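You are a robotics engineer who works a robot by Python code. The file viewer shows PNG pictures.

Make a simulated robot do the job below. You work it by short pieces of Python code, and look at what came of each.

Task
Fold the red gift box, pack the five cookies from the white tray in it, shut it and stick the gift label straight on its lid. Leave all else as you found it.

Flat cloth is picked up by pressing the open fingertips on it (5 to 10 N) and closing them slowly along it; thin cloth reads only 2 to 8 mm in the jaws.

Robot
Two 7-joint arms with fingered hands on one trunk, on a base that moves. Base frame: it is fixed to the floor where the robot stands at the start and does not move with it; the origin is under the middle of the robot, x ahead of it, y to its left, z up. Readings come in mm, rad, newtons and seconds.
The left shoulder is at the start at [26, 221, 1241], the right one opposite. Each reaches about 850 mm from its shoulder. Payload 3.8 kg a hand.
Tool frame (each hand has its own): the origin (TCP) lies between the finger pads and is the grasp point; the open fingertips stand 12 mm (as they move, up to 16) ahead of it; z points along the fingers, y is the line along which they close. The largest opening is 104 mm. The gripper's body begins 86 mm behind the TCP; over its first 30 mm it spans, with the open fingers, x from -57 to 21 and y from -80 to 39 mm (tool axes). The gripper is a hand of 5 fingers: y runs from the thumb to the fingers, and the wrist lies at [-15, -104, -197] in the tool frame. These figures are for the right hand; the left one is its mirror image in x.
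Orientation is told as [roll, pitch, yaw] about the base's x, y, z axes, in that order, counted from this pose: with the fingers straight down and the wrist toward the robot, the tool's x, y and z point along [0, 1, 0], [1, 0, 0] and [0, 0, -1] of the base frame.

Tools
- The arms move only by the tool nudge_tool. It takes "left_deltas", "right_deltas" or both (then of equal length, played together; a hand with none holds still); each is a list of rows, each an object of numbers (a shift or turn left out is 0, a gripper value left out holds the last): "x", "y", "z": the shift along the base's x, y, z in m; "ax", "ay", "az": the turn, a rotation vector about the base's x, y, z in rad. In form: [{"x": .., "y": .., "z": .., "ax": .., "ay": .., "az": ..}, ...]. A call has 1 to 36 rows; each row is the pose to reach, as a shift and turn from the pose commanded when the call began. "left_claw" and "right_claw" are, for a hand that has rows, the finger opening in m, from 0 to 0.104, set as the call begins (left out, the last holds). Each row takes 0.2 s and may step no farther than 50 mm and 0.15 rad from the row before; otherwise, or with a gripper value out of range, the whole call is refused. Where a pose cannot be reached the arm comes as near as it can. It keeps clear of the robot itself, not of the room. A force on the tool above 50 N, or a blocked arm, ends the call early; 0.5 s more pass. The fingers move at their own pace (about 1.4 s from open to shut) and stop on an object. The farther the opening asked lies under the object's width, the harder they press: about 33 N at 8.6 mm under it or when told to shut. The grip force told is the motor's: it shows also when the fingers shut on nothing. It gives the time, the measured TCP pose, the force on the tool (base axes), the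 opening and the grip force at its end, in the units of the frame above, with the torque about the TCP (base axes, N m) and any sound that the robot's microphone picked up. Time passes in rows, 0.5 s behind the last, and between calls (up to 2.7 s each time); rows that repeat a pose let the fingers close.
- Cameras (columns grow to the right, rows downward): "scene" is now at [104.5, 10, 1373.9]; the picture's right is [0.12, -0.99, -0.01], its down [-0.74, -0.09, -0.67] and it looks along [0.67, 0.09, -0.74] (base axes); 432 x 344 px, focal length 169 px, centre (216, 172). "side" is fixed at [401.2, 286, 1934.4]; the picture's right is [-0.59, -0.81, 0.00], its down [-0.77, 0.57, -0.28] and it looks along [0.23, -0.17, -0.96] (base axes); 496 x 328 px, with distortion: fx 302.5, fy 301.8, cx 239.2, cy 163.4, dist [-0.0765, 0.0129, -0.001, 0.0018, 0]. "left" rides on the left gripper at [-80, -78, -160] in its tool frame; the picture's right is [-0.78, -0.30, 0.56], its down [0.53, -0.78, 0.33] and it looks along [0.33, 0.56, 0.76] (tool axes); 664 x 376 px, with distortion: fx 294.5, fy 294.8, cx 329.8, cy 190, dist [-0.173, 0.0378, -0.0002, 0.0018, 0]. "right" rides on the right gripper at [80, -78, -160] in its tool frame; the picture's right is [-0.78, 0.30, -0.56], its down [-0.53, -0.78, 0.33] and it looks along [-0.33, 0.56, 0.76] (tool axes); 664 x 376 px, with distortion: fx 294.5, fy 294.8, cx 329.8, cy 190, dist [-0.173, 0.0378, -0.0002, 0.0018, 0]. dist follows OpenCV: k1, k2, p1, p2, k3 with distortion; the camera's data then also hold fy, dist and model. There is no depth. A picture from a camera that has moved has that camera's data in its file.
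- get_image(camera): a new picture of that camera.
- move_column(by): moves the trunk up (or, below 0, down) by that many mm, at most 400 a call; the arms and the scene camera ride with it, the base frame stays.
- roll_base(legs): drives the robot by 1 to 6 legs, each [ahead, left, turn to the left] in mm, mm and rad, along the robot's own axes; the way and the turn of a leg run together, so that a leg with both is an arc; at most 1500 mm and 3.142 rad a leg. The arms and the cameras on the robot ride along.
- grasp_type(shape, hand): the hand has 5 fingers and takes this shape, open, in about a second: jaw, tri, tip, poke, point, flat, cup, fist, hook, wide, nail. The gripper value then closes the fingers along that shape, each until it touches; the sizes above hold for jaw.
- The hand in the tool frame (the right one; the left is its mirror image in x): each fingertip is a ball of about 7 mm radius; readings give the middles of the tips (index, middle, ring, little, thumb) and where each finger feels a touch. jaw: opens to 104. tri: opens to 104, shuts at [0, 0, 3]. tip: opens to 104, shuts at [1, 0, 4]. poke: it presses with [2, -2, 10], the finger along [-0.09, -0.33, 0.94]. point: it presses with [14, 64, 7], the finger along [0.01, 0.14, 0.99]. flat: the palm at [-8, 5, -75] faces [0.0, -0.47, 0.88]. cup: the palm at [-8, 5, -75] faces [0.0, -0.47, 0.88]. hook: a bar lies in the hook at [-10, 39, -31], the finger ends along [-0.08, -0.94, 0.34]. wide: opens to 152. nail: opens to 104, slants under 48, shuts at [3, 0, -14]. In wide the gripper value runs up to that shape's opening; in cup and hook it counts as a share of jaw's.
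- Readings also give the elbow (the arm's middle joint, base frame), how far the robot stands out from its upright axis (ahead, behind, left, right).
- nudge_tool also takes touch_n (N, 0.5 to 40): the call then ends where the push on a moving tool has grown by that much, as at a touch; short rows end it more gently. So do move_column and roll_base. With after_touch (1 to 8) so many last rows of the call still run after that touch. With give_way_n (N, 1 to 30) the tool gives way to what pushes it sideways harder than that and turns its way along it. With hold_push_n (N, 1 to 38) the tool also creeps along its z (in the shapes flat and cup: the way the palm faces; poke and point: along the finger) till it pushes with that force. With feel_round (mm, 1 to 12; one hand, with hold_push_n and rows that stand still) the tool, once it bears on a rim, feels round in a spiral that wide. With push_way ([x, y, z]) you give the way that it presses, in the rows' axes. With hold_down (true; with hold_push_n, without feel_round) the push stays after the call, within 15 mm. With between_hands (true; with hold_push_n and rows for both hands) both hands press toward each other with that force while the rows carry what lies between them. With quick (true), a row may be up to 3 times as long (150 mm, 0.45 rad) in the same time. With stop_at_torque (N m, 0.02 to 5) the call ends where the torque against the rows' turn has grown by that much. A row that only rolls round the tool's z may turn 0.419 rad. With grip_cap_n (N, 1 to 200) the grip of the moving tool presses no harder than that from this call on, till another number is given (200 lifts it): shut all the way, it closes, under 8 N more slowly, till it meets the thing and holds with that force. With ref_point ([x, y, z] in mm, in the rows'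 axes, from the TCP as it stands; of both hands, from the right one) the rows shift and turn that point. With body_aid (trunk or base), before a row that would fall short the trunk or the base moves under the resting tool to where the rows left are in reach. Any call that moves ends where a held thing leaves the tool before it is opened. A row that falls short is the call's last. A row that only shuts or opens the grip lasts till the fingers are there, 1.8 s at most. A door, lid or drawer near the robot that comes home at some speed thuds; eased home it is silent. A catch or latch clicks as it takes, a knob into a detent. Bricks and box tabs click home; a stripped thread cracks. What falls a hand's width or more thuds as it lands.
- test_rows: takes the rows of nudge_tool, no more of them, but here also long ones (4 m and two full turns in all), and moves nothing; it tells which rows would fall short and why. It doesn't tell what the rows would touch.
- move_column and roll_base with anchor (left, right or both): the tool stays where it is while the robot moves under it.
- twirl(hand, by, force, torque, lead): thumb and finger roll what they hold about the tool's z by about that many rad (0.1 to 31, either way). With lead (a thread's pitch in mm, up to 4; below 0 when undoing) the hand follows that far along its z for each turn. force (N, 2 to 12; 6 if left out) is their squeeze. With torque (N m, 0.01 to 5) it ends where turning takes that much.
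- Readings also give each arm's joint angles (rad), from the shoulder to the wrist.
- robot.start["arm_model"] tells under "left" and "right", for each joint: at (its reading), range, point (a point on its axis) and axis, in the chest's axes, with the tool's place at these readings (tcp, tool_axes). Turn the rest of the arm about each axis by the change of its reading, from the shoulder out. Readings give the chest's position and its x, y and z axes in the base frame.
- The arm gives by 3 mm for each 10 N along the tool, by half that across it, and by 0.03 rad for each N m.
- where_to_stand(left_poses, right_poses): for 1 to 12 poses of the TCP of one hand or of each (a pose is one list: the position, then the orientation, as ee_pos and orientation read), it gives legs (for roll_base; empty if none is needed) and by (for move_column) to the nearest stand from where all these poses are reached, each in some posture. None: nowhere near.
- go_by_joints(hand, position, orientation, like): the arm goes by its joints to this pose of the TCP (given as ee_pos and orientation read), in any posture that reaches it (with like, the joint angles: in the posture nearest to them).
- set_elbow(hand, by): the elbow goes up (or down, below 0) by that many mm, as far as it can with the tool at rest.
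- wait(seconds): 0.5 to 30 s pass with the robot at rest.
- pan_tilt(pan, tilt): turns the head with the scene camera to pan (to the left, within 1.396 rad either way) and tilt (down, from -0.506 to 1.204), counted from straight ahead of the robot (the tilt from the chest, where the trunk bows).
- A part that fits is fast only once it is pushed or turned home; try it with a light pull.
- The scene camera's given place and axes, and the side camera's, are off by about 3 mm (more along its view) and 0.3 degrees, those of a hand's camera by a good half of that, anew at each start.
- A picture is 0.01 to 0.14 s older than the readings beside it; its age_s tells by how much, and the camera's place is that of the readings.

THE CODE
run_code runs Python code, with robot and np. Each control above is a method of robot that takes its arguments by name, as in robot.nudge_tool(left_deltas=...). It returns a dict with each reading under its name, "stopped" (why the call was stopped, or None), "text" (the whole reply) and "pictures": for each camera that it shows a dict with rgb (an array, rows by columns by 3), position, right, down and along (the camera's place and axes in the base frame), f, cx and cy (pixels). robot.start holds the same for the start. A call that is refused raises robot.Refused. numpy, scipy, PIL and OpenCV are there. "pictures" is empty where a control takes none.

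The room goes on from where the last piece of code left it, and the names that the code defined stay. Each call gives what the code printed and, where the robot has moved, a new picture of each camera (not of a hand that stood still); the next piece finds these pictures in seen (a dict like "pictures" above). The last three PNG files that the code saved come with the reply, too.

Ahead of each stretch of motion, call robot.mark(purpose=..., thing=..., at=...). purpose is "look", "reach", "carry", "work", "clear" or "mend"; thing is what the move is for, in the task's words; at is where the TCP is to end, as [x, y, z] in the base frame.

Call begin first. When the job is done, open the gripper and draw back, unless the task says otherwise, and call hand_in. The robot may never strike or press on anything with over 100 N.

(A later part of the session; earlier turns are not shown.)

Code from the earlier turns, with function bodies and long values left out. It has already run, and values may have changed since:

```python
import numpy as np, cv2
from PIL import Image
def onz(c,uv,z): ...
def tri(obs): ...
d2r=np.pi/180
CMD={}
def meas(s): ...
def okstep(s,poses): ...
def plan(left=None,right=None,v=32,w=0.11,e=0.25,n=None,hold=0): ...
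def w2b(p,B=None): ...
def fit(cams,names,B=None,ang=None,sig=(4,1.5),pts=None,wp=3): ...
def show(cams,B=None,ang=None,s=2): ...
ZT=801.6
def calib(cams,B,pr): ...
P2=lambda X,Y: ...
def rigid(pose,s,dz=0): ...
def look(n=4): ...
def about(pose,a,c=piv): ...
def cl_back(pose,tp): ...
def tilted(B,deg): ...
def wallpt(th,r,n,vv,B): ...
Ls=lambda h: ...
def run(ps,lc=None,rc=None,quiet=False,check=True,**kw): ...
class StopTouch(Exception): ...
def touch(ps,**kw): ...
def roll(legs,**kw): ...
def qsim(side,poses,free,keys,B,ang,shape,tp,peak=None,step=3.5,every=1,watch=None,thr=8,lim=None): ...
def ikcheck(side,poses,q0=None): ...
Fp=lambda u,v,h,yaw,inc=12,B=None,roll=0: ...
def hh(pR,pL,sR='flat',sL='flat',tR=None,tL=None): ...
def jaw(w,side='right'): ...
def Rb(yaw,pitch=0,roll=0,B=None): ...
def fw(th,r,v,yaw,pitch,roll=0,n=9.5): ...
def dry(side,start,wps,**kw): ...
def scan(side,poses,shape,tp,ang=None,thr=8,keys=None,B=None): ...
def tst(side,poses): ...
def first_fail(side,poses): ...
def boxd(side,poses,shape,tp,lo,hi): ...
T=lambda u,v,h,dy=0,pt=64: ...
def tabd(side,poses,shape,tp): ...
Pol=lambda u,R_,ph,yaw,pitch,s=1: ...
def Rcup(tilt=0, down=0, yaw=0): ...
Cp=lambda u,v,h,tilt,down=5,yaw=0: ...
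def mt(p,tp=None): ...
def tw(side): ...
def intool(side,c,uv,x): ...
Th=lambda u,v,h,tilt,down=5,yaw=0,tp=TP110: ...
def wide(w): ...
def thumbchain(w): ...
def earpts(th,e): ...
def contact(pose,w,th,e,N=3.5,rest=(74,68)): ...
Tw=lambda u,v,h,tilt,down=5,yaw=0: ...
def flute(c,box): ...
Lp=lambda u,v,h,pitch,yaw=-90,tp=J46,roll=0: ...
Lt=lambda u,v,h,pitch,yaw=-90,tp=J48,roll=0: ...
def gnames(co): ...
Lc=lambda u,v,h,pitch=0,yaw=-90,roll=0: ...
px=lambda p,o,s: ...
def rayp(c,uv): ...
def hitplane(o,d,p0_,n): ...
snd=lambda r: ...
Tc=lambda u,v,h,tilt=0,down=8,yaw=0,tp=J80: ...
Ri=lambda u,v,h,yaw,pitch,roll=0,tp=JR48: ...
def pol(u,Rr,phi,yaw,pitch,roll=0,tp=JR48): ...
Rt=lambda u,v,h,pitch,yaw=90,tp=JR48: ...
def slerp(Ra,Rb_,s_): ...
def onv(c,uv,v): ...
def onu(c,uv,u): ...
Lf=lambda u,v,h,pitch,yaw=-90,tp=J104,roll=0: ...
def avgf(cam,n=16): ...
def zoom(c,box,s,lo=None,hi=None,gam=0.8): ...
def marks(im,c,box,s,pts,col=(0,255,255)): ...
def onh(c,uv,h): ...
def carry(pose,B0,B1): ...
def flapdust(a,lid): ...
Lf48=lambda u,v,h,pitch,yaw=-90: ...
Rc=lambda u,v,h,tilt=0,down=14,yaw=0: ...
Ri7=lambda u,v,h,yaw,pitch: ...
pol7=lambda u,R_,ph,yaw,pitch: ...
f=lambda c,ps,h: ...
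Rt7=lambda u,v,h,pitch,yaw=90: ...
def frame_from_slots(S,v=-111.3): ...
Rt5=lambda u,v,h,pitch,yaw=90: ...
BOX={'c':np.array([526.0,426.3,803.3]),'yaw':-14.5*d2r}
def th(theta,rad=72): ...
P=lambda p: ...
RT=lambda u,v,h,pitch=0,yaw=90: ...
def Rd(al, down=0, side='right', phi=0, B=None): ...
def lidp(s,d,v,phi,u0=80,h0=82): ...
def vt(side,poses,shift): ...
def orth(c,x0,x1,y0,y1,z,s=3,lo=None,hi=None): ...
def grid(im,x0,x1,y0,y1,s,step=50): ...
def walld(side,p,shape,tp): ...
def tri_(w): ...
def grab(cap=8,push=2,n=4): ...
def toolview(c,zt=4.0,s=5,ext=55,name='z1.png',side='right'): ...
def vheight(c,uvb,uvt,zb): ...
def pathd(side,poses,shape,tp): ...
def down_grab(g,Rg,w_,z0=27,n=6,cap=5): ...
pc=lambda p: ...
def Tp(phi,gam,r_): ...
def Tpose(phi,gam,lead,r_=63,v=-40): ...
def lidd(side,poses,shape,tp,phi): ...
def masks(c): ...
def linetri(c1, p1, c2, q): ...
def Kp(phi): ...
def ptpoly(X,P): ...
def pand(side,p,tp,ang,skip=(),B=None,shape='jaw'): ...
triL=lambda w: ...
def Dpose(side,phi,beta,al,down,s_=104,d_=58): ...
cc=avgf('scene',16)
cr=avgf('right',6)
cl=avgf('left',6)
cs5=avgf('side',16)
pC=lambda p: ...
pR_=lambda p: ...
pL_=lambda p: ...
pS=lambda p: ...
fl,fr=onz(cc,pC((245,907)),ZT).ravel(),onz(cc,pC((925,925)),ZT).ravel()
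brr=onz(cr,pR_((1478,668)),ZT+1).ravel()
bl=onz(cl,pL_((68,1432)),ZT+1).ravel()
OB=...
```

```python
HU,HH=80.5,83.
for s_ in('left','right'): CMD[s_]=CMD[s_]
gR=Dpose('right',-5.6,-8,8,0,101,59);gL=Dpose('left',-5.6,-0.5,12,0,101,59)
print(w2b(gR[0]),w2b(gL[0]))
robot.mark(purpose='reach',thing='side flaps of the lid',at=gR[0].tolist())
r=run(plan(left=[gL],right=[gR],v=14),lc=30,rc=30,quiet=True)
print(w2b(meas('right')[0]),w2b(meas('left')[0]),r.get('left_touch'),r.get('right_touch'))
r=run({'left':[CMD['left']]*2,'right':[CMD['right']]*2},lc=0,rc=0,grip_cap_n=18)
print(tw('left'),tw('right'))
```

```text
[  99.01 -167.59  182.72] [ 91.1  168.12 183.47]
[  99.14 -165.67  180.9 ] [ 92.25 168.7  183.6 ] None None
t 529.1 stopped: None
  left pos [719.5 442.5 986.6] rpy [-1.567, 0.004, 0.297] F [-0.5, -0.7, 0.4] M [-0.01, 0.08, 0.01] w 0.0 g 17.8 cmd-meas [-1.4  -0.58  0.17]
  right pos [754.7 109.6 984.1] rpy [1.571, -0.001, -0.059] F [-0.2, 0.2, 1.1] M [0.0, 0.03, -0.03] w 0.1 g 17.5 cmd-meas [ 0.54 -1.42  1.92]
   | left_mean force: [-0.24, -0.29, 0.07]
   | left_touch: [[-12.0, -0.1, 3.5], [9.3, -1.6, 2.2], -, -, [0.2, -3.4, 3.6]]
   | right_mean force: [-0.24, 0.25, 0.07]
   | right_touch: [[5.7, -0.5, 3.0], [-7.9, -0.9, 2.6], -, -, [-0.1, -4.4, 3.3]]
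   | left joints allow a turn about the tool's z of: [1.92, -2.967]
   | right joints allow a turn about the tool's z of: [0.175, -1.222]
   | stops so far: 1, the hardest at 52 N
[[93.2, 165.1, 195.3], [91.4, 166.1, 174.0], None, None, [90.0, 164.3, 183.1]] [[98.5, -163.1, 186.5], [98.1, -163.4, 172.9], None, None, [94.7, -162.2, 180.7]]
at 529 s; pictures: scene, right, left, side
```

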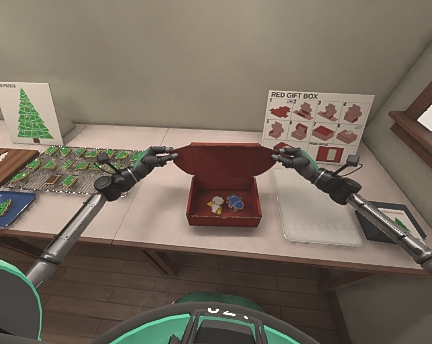

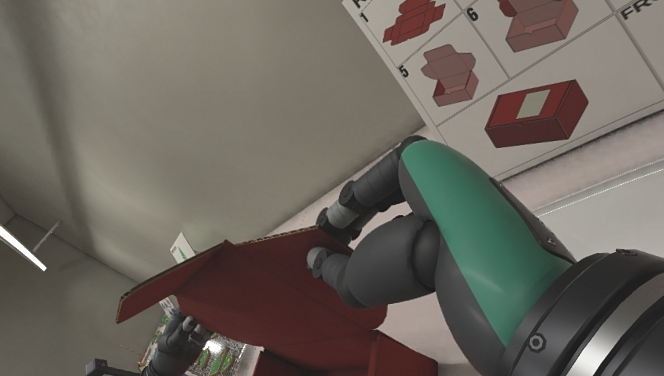

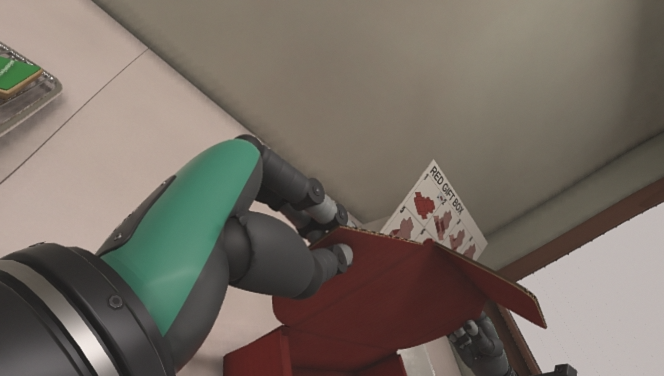

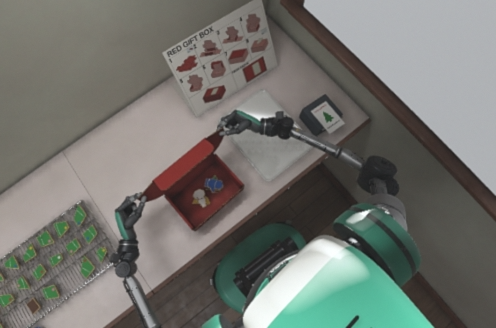

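```python
def Dpair(seq,n):
    t=np.linspace(0,1,len(seq));tt=np.linspace(0,1,n+1)[1:];S=np.array(seq,float)
    I=np.array([np.interp(tt,t,S[:,k]) for k in range(S.shape[1])]).T
    return {'right':[Dpose('right',ph,be+dR,al+aR,dn,101,58) for ph,be,al,dn,dR,aR in I],'left':[Dpose('left',ph,be,al,dn,101,59) for ph,be,al,dn,dR,aR in I]}
ps=Dpair([(-5.6,-0.5,12,0,-7.5,-4),(-5.6,10,32,0,-2,-1),(-5,33,50,0,0,0),(-4.5,62,63,0,0,0)],12)
print(okstep('left',ps['left']),okstep('right',ps['right']))
robot.mark(purpose='work',thing='side flaps of the lid',at=Dpose('right',-3,93,71,0,101,58)[0].tolist())
r=run(ps);print(tw('left'),tw('right'))
C=look(4)
B,a=fit([C['side'],C['scene'],C['left'],C['right']],['x','y','yaw','lid','dustR','dustL'],ang={'dustR':60,'dustL':60})
show(C,B,a)
```

```text
True True
t 533.3 stopped: None
  right pos [688.8 134.6 989.8] rpy [1.562, 0.004, -1.022] F [-0.5, -2.2, -1.2] M [0.02, 0.06, -0.07] w 0.1 g 18.3 cmd-meas [-0.14  1.06  1.21]
  left pos [663.  406.2 993. ] rpy [-1.568, 0.008, 1.195] F [-0.6, 2.4, -1.1] M [-0.01, 0.03, 0.07] w 0.0 g 18.5 cmd-meas [ 1.31 -2.35 -1.92]
   | left_touch: [[-10.3, 0.8, 3.7], [9.9, 0.1, 3.8], -, -, [0.9, -3.1, 3.0]]
   | right_touch: [[10.5, -0.4, 4.9], [-7.6, -0.8, 3.7], -, -, [0.4, -4.0, 2.4]]
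   | left joints allow a turn about the tool's z of: [3.665, -0.873]
   | right joints allow a turn about the tool's z of: [0.698, -3.84]
   | stops so far: 1, the hardest at 52 N
[[36.8, 136.5, 200.0], [36.5, 135.7, 179.8], None, None, [34.4, 133.2, 188.8]] [[39.4, -132.9, 197.0], [38.0, -133.1, 178.9], None, None, [35.5, -130.8, 186.9]]
{'x': 646.4, 'y': 260.9, 'yaw': 7.1, 'lid': -2.4, 'dustR': 72.5, 'dustL': 65.6}
at 533 s; pictures: scene, right, left, side, left_o.png, right_o.png, fixed_o.png
```

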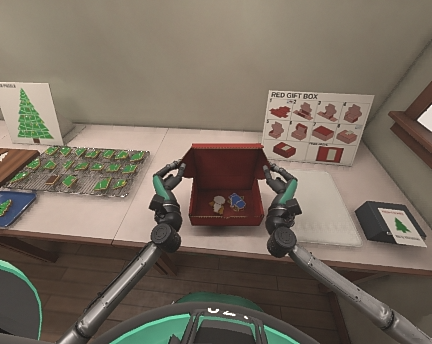

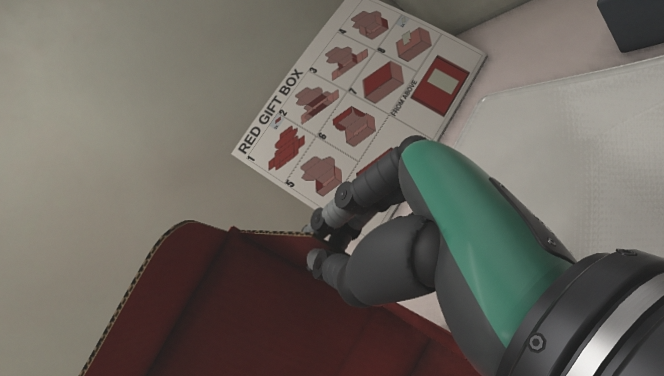

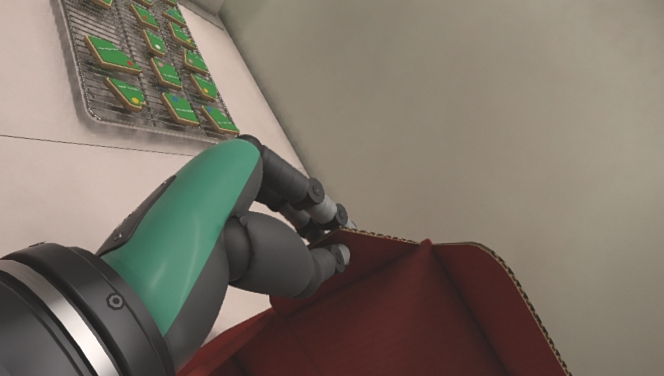

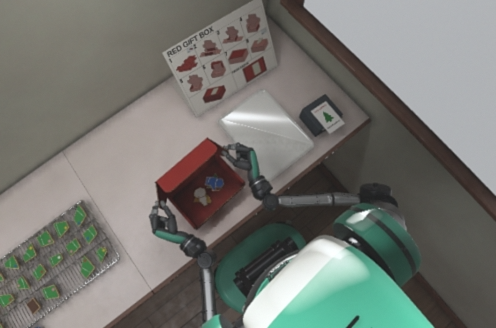

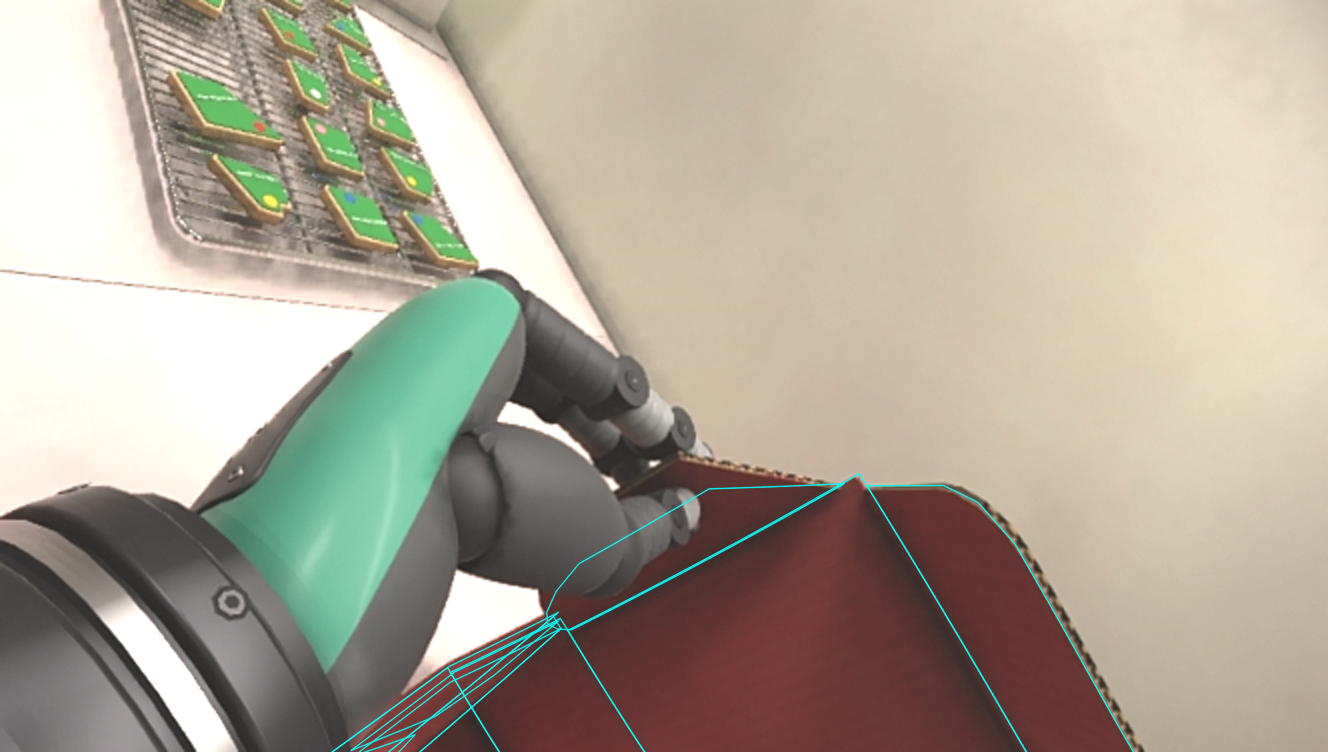

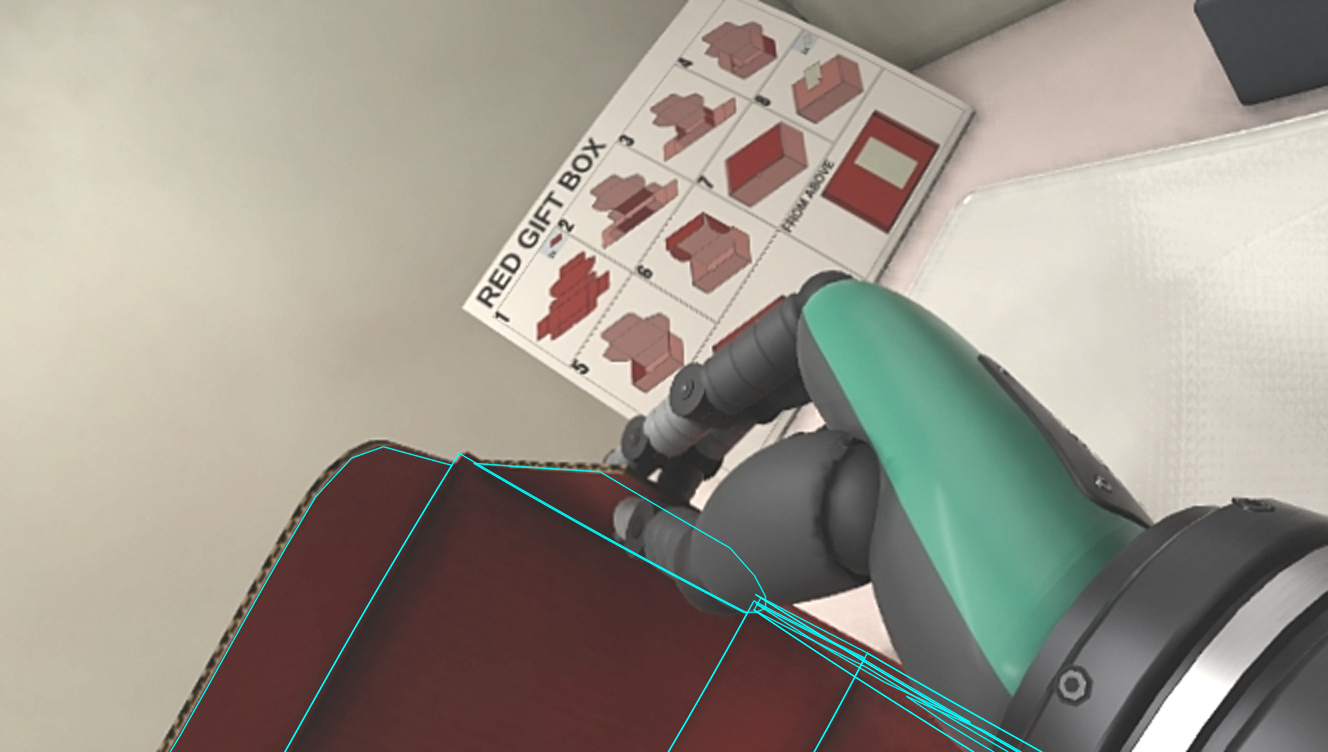

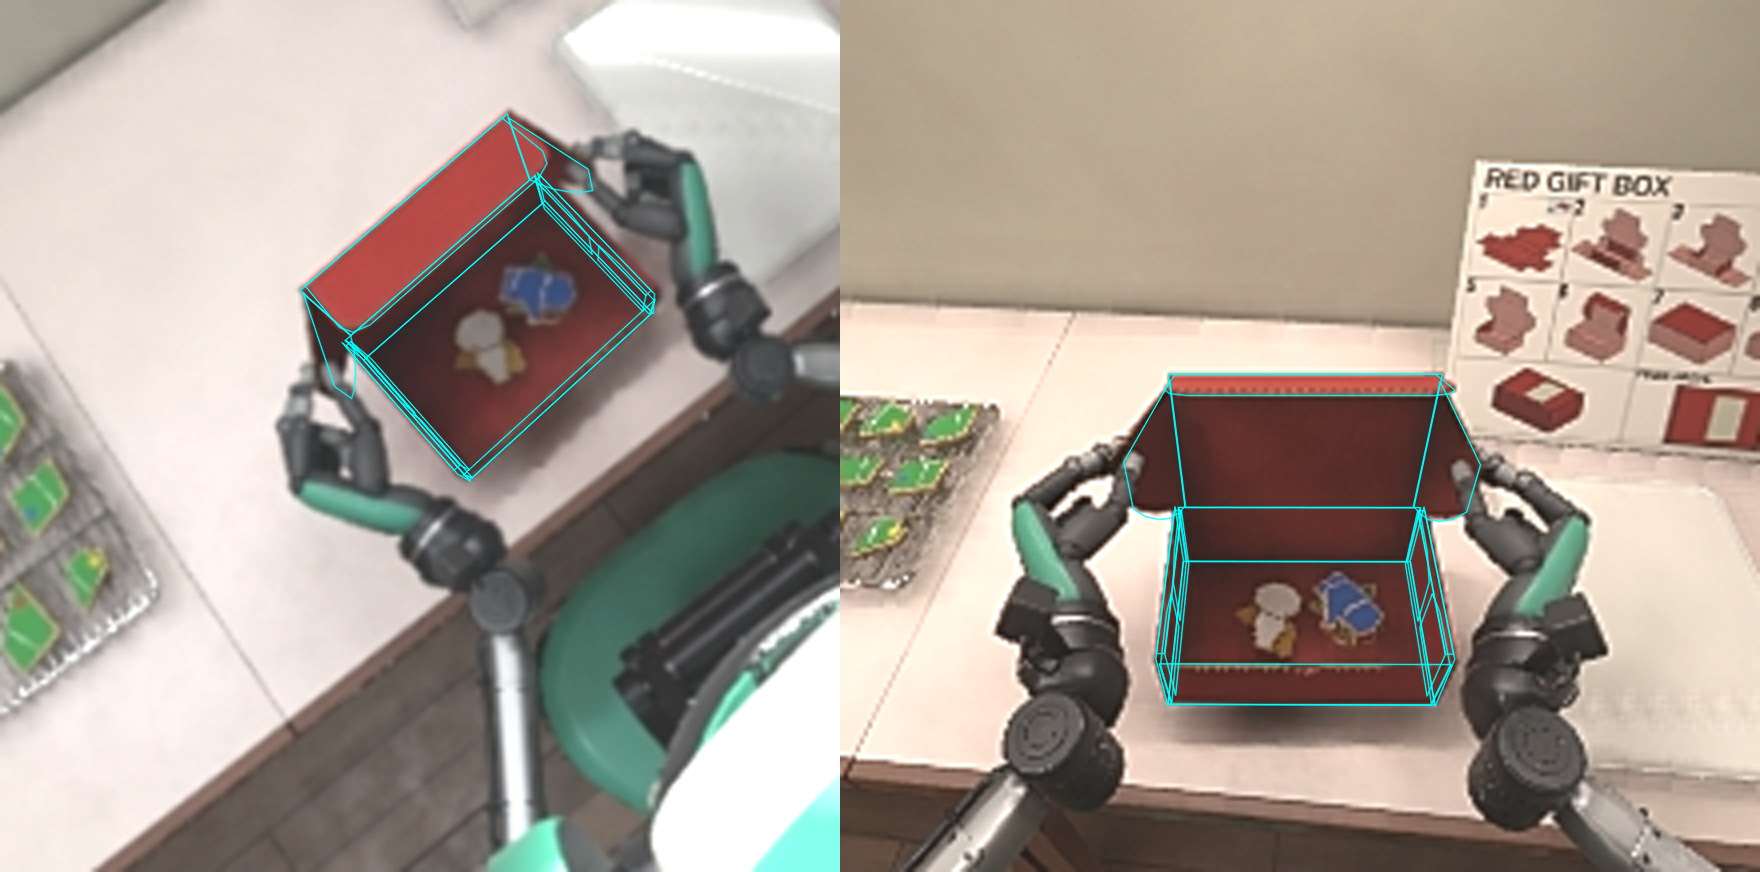

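```python
ps=Dpair([(-4.5,62,63,0,0,0),(-3,80,69,0,0,0),(-1.5,97,73,0,0,0)],6)
for s_ in ps:
    ps[s_]=[(p[0]-[0,0,2.0*(i+1)/6],p[1]) for i,p in enumerate(ps[s_])]
print(hh(ps['right'][-1],ps['left'][-1],'jaw','jaw',tri_(3),triL(3)))
r=run(ps);print(tw('left'),tw('right'))
cc=avgf('scene',16);cs5=avgf('side',16);cr=avgf('right',4);cl=avgf('left',4)
Image.fromarray(zoom(cc,(165,135,290,235),10,lo=20,hi=150)).save('z1.png')
Image.fromarray(zoom(cs5,(130,115,255,240),9,lo=20,hi=150)).save('z3.png')
Image.fromarray(np.concatenate([zoom(cr,(190,206,500,376),5,lo=10,hi=110),zoom(cl,(160,206,470,376),5,lo=10,hi=110)],0)).save('z2.png')
```

```text
(31, 73, 73)
t 534.9 stopped: None
  right pos [673.8 168.2 985.8] rpy [1.565, 0.002, -1.207] F [0.1, -6.5, -0.8] M [0.0, 0.05, -0.31] w 0.1 g 18.1 cmd-meas [-0.16  1.17  0.97]
  left pos [654.7 372.7 988.3] rpy [-1.568, 0.008, 1.378] F [-0.2, 7.8, -0.7] M [-0.07, 0.01, 0.34] w 0.0 g 18.2 cmd-meas [ 0.62 -5.26 -1.5 ]
   | left_touch: [[-8.1, 0.0, 5.4], [3.1, 1.8, 10.2], -, -, [0.5, -6.1, -2.2]]
   | right_touch: [[9.0, -0.6, 5.6], [-3.9, 0.8, 10.1], -, -, [0.3, -7.2, -0.7]]
   | left joints allow a turn about the tool's z of: [6.283, -1.222]
   | right joints allow a turn about the tool's z of: [1.222, -6.283]
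   | stops so far: 1, the hardest at 52 N
[[27.1, 103.3, 193.1], [32.2, 103.6, 181.9], None, None, [18.1, 99.4, 184.6]] [[28.4, -98.6, 191.5], [33.0, -98.7, 178.5], None, None, [20.5, -94.0, 182.8]]
at 535 s; pictures: scene, right, left, side, z1.png, z3.png, z2.png
```

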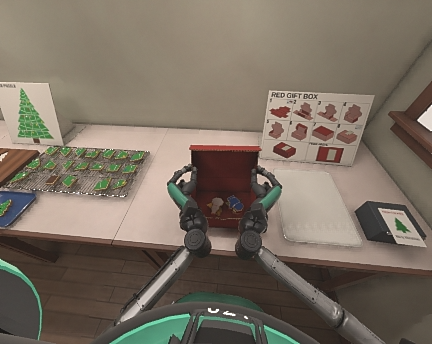

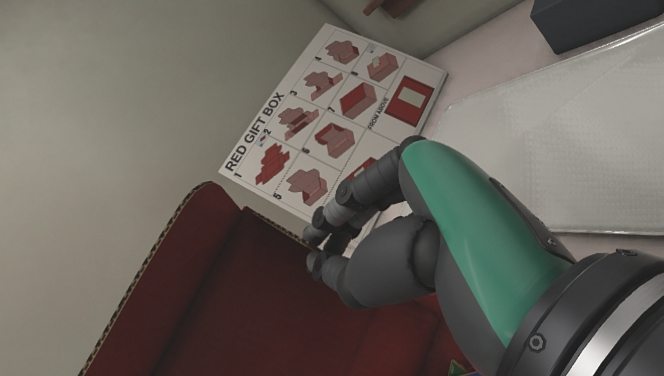

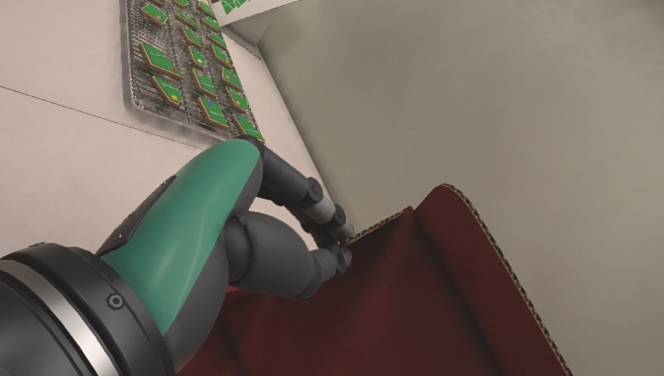

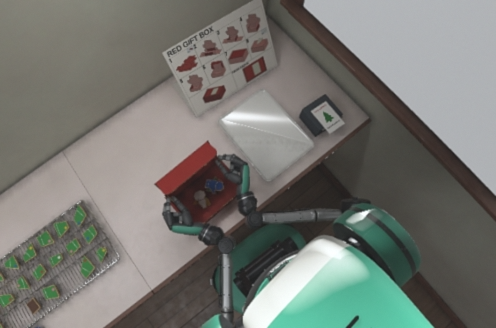

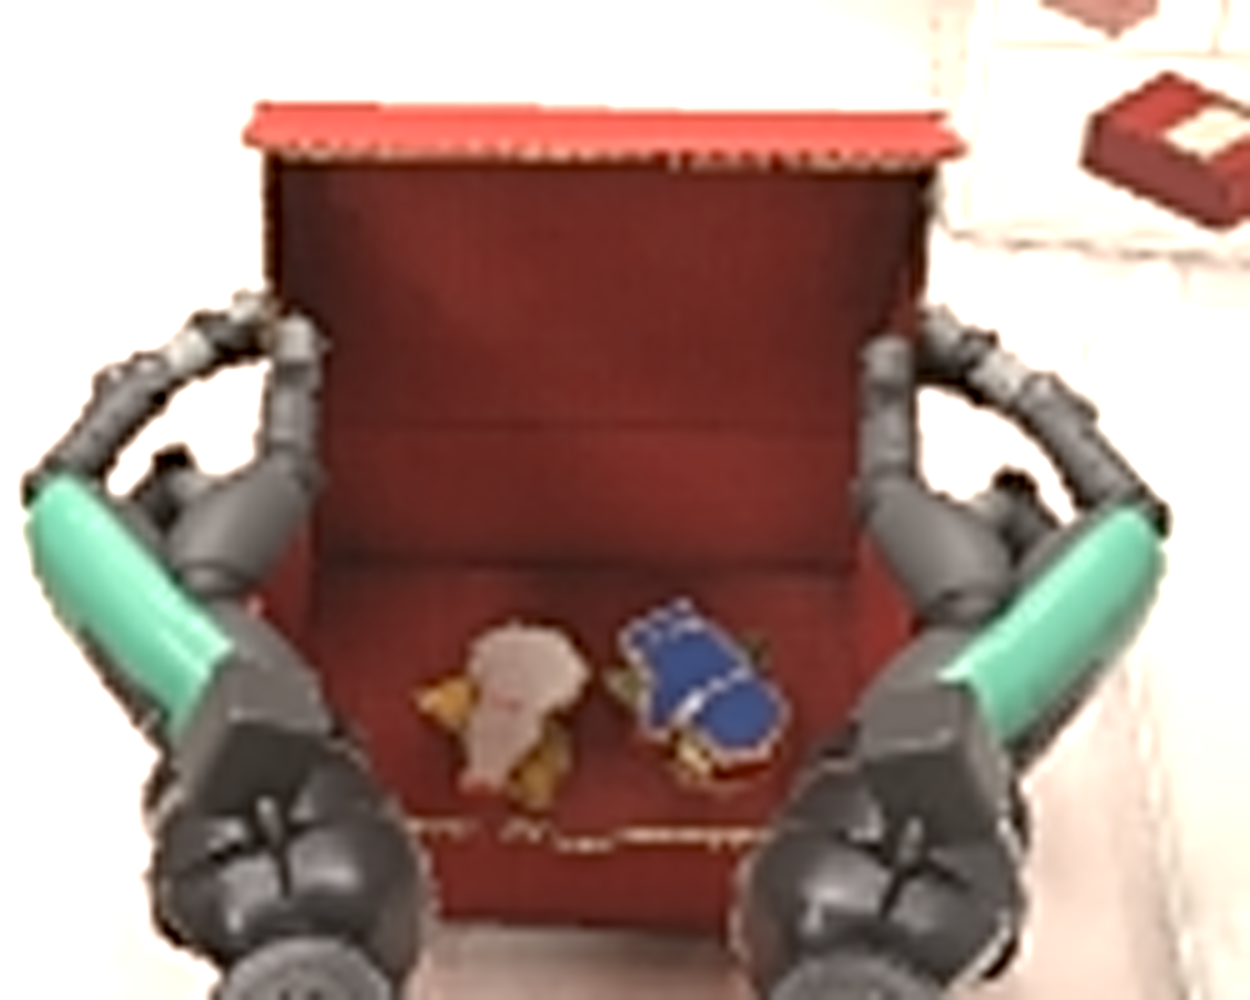

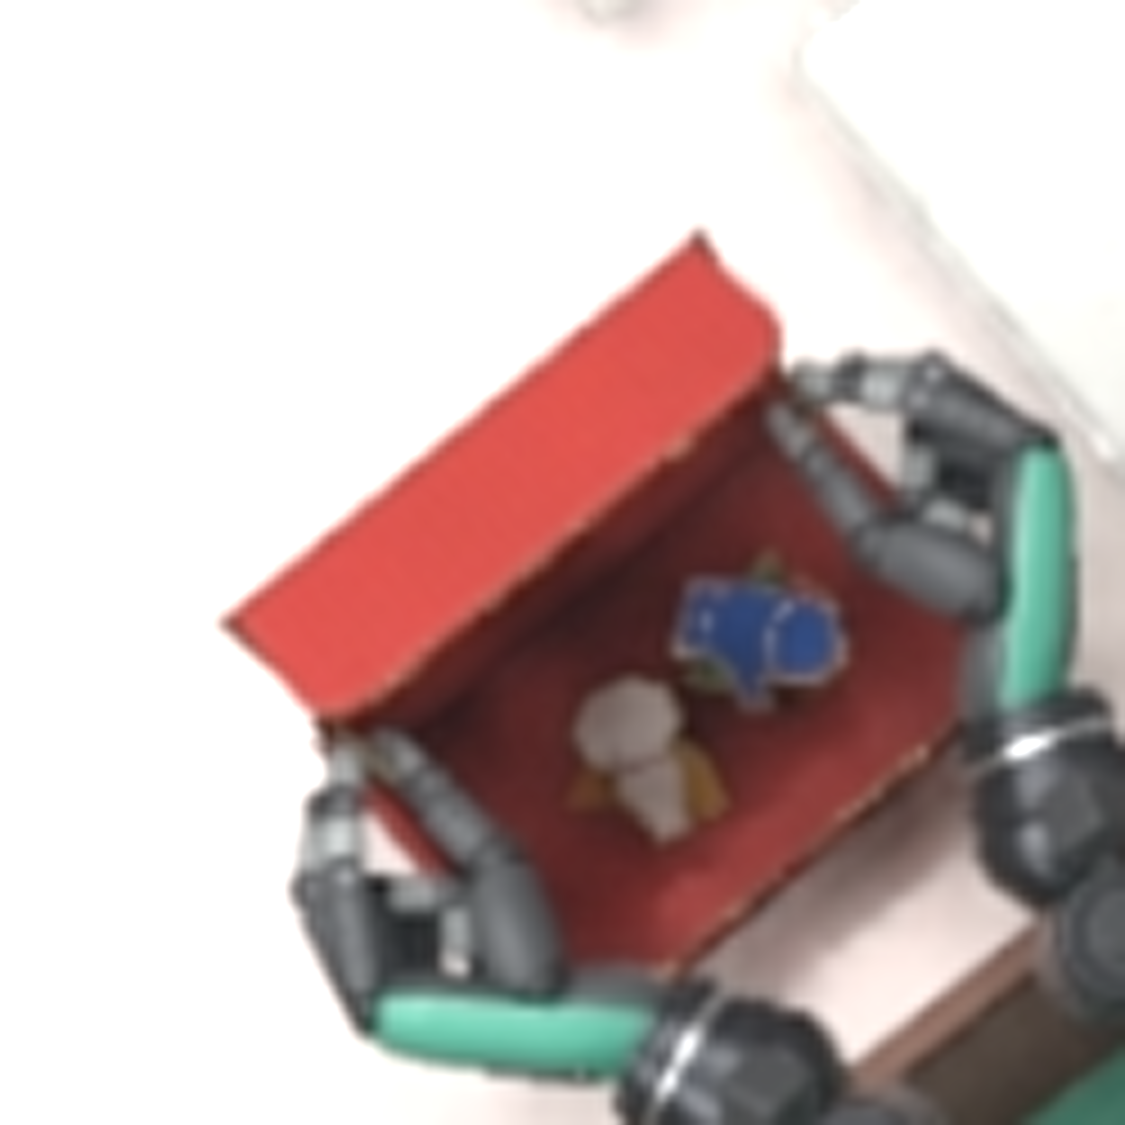

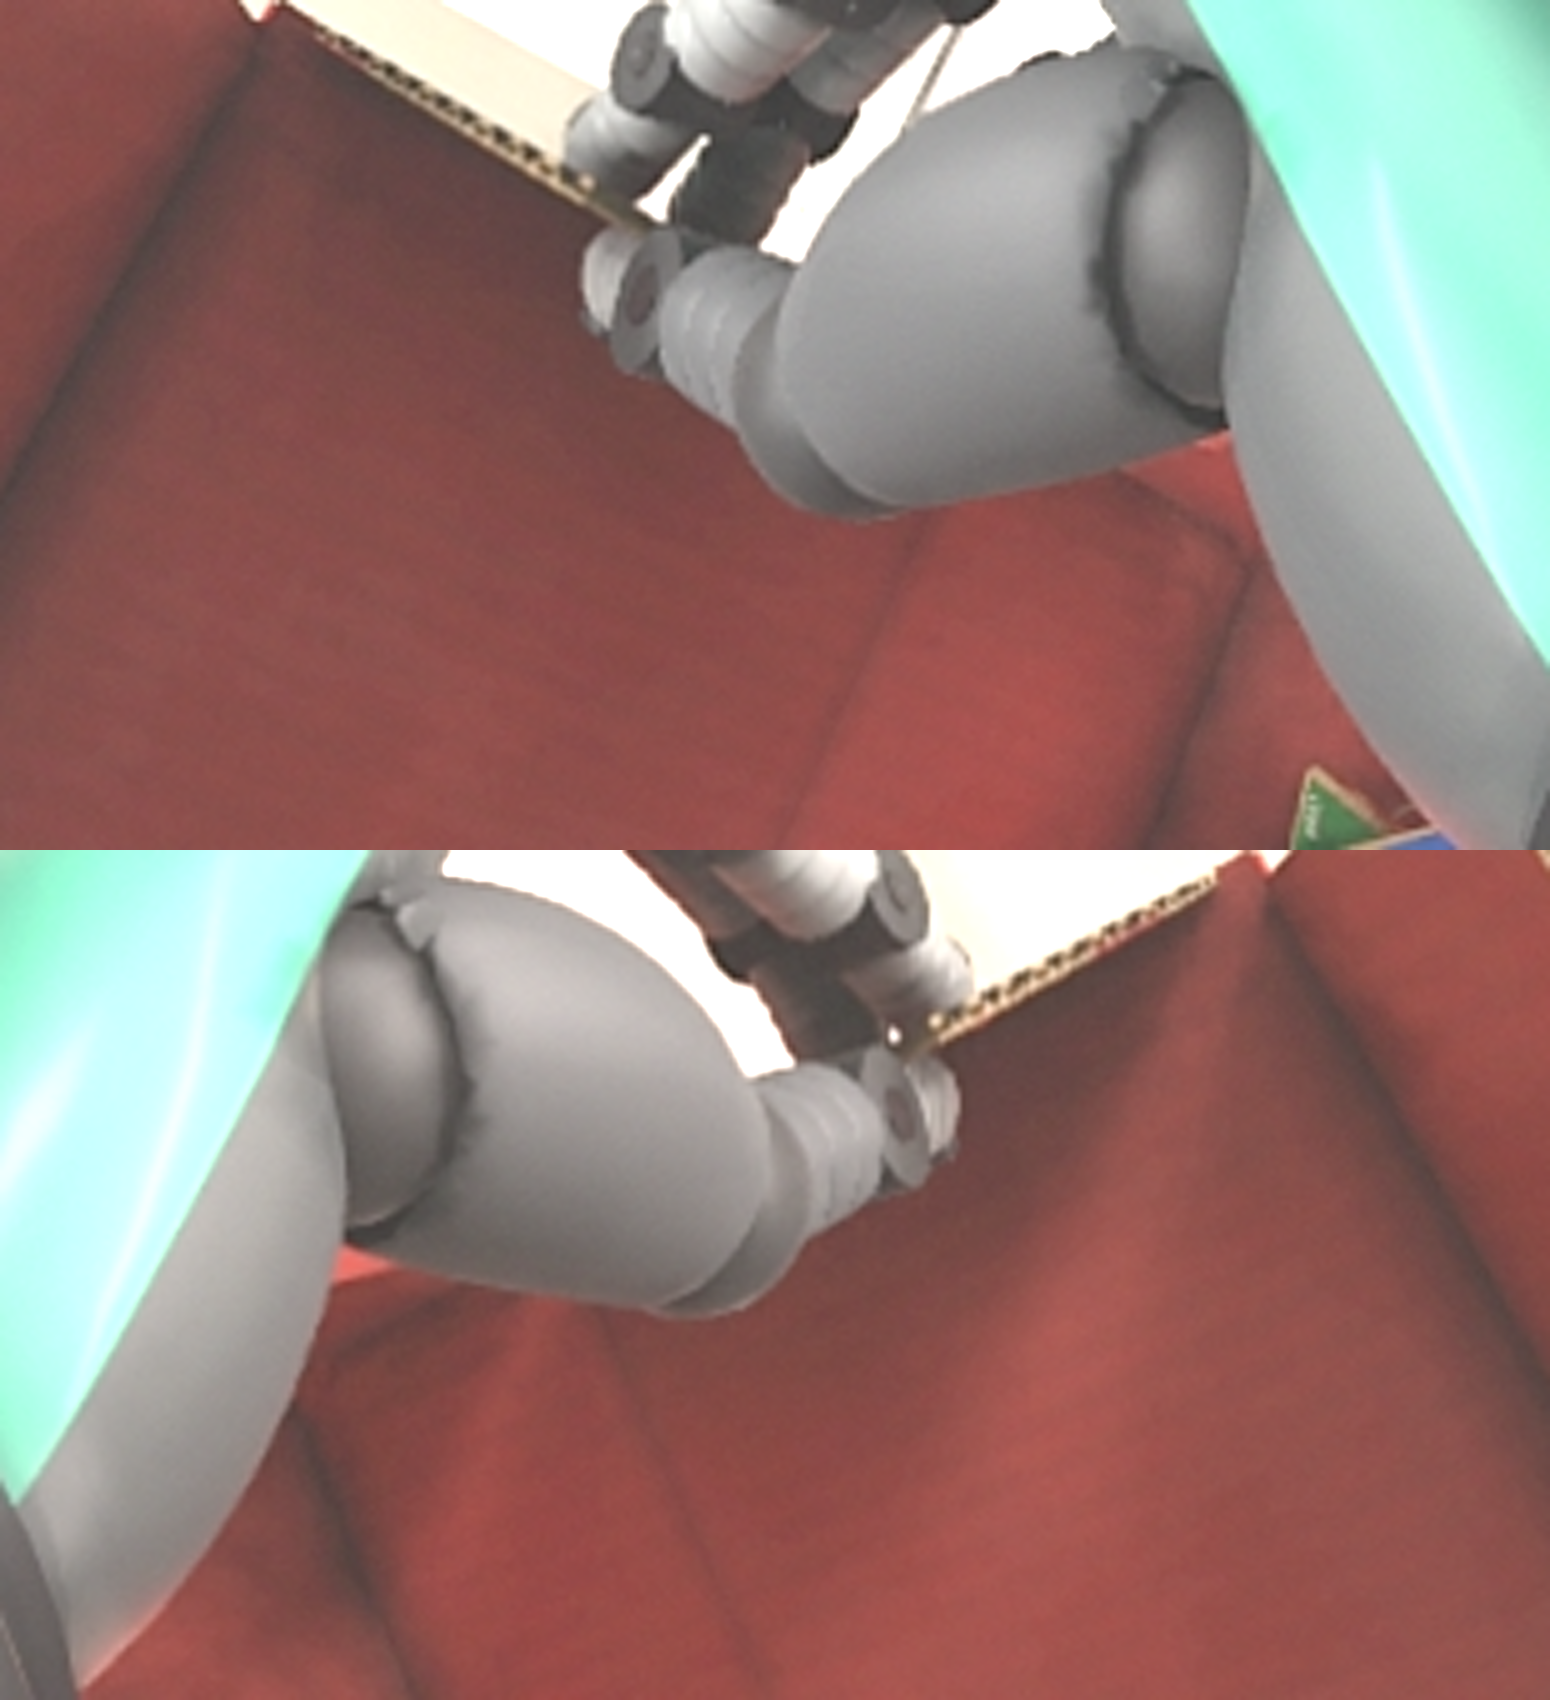

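```python
ps=Dpair([(-1.5,97,73,0,0,0),(12,97,72.5,2,0,0),(26,97,72,6,0,0),(40,97,71.5,10,0,0)],12)
for s_ in ps:
    ps[s_]=[(p[0]-[0,0,2.0*(1-(i+1)/12)],p[1]) for i,p in enumerate(ps[s_])]
ang={'lid':41,'tuck':66,'dustR':96,'dustL':96}
print(pand('right',ps['right'][-1],tri_(3),ang,('dustR',)),pand('left',ps['left'][-1],triL(3),ang,('dustL',)),hh(ps['right'][-1],ps['left'][-1],'jaw','jaw',tri_(3),triL(3)))
robot.mark(purpose='work',thing='lid of the red gift box',at=ps['right'][-1][0].tolist())
print(touch(ps,touch_n=9));print(tw('left'),tw('right'))
C=look(6)
B,a=fit([C['side'],C['scene']],['x','y','yaw','lid'],ang=ang)
show(C,B,a)
```

```text
{'tuck': (23, 61), 'front': (3, 52), 'outR': (1, 52), 'inR': (7, 52)} {'tuck': (24, 61), 'front': (2, 52), 'outL': (1, 52), 'inL': (7, 52)} (43, 73, 73)
t 538.9 stopped: None
  right pos [619.  163.3 927.3] rpy [1.399, 0.005, -1.182] F [-0.1, -6.0, 1.6] M [0.07, -0.13, -0.3] w 0.1 g 18.0 cmd-meas [0.82 1.29 0.01]
  left pos [599.  363.9 929.9] rpy [-1.405, 0.003, 1.358] F [-2.7, 5.3, 4.1] M [0.0, -0.09, 0.29] w 0.0 g 17.6 cmd-meas [ 2.71 -1.08 -3.23]
   | left_touch: [[-7.8, 1.5, 6.1], [5.7, 0.4, 10.3], -, -, [-1.1, -5.6, -2.6]]
   | right_touch: [[10.3, 1.8, 5.7], [-5.0, 1.3, 9.8], -, -, [1.1, -5.6, -2.9]]
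   | left joints allow a turn about the tool's z of: [6.283, -1.222]
   | right joints allow a turn about the tool's z of: [1.222, -6.283]
   | stops so far: 1, the hardest at 52 N
False
[[-26.9, 100.1, 133.3], [-25.4, 98.4, 119.3], None, None, [-38.3, 96.1, 128.1]] [[-24.3, -100.4, 133.2], [-23.1, -99.4, 117.4], None, None, [-36.1, -96.3, 125.6]]
{'x': 642.0, 'y': 266.2, 'yaw': 5.7, 'lid': 37.6}
at 539 s; pictures: scene, right, left, side, left_o.png, right_o.png, fixed_o.png
```

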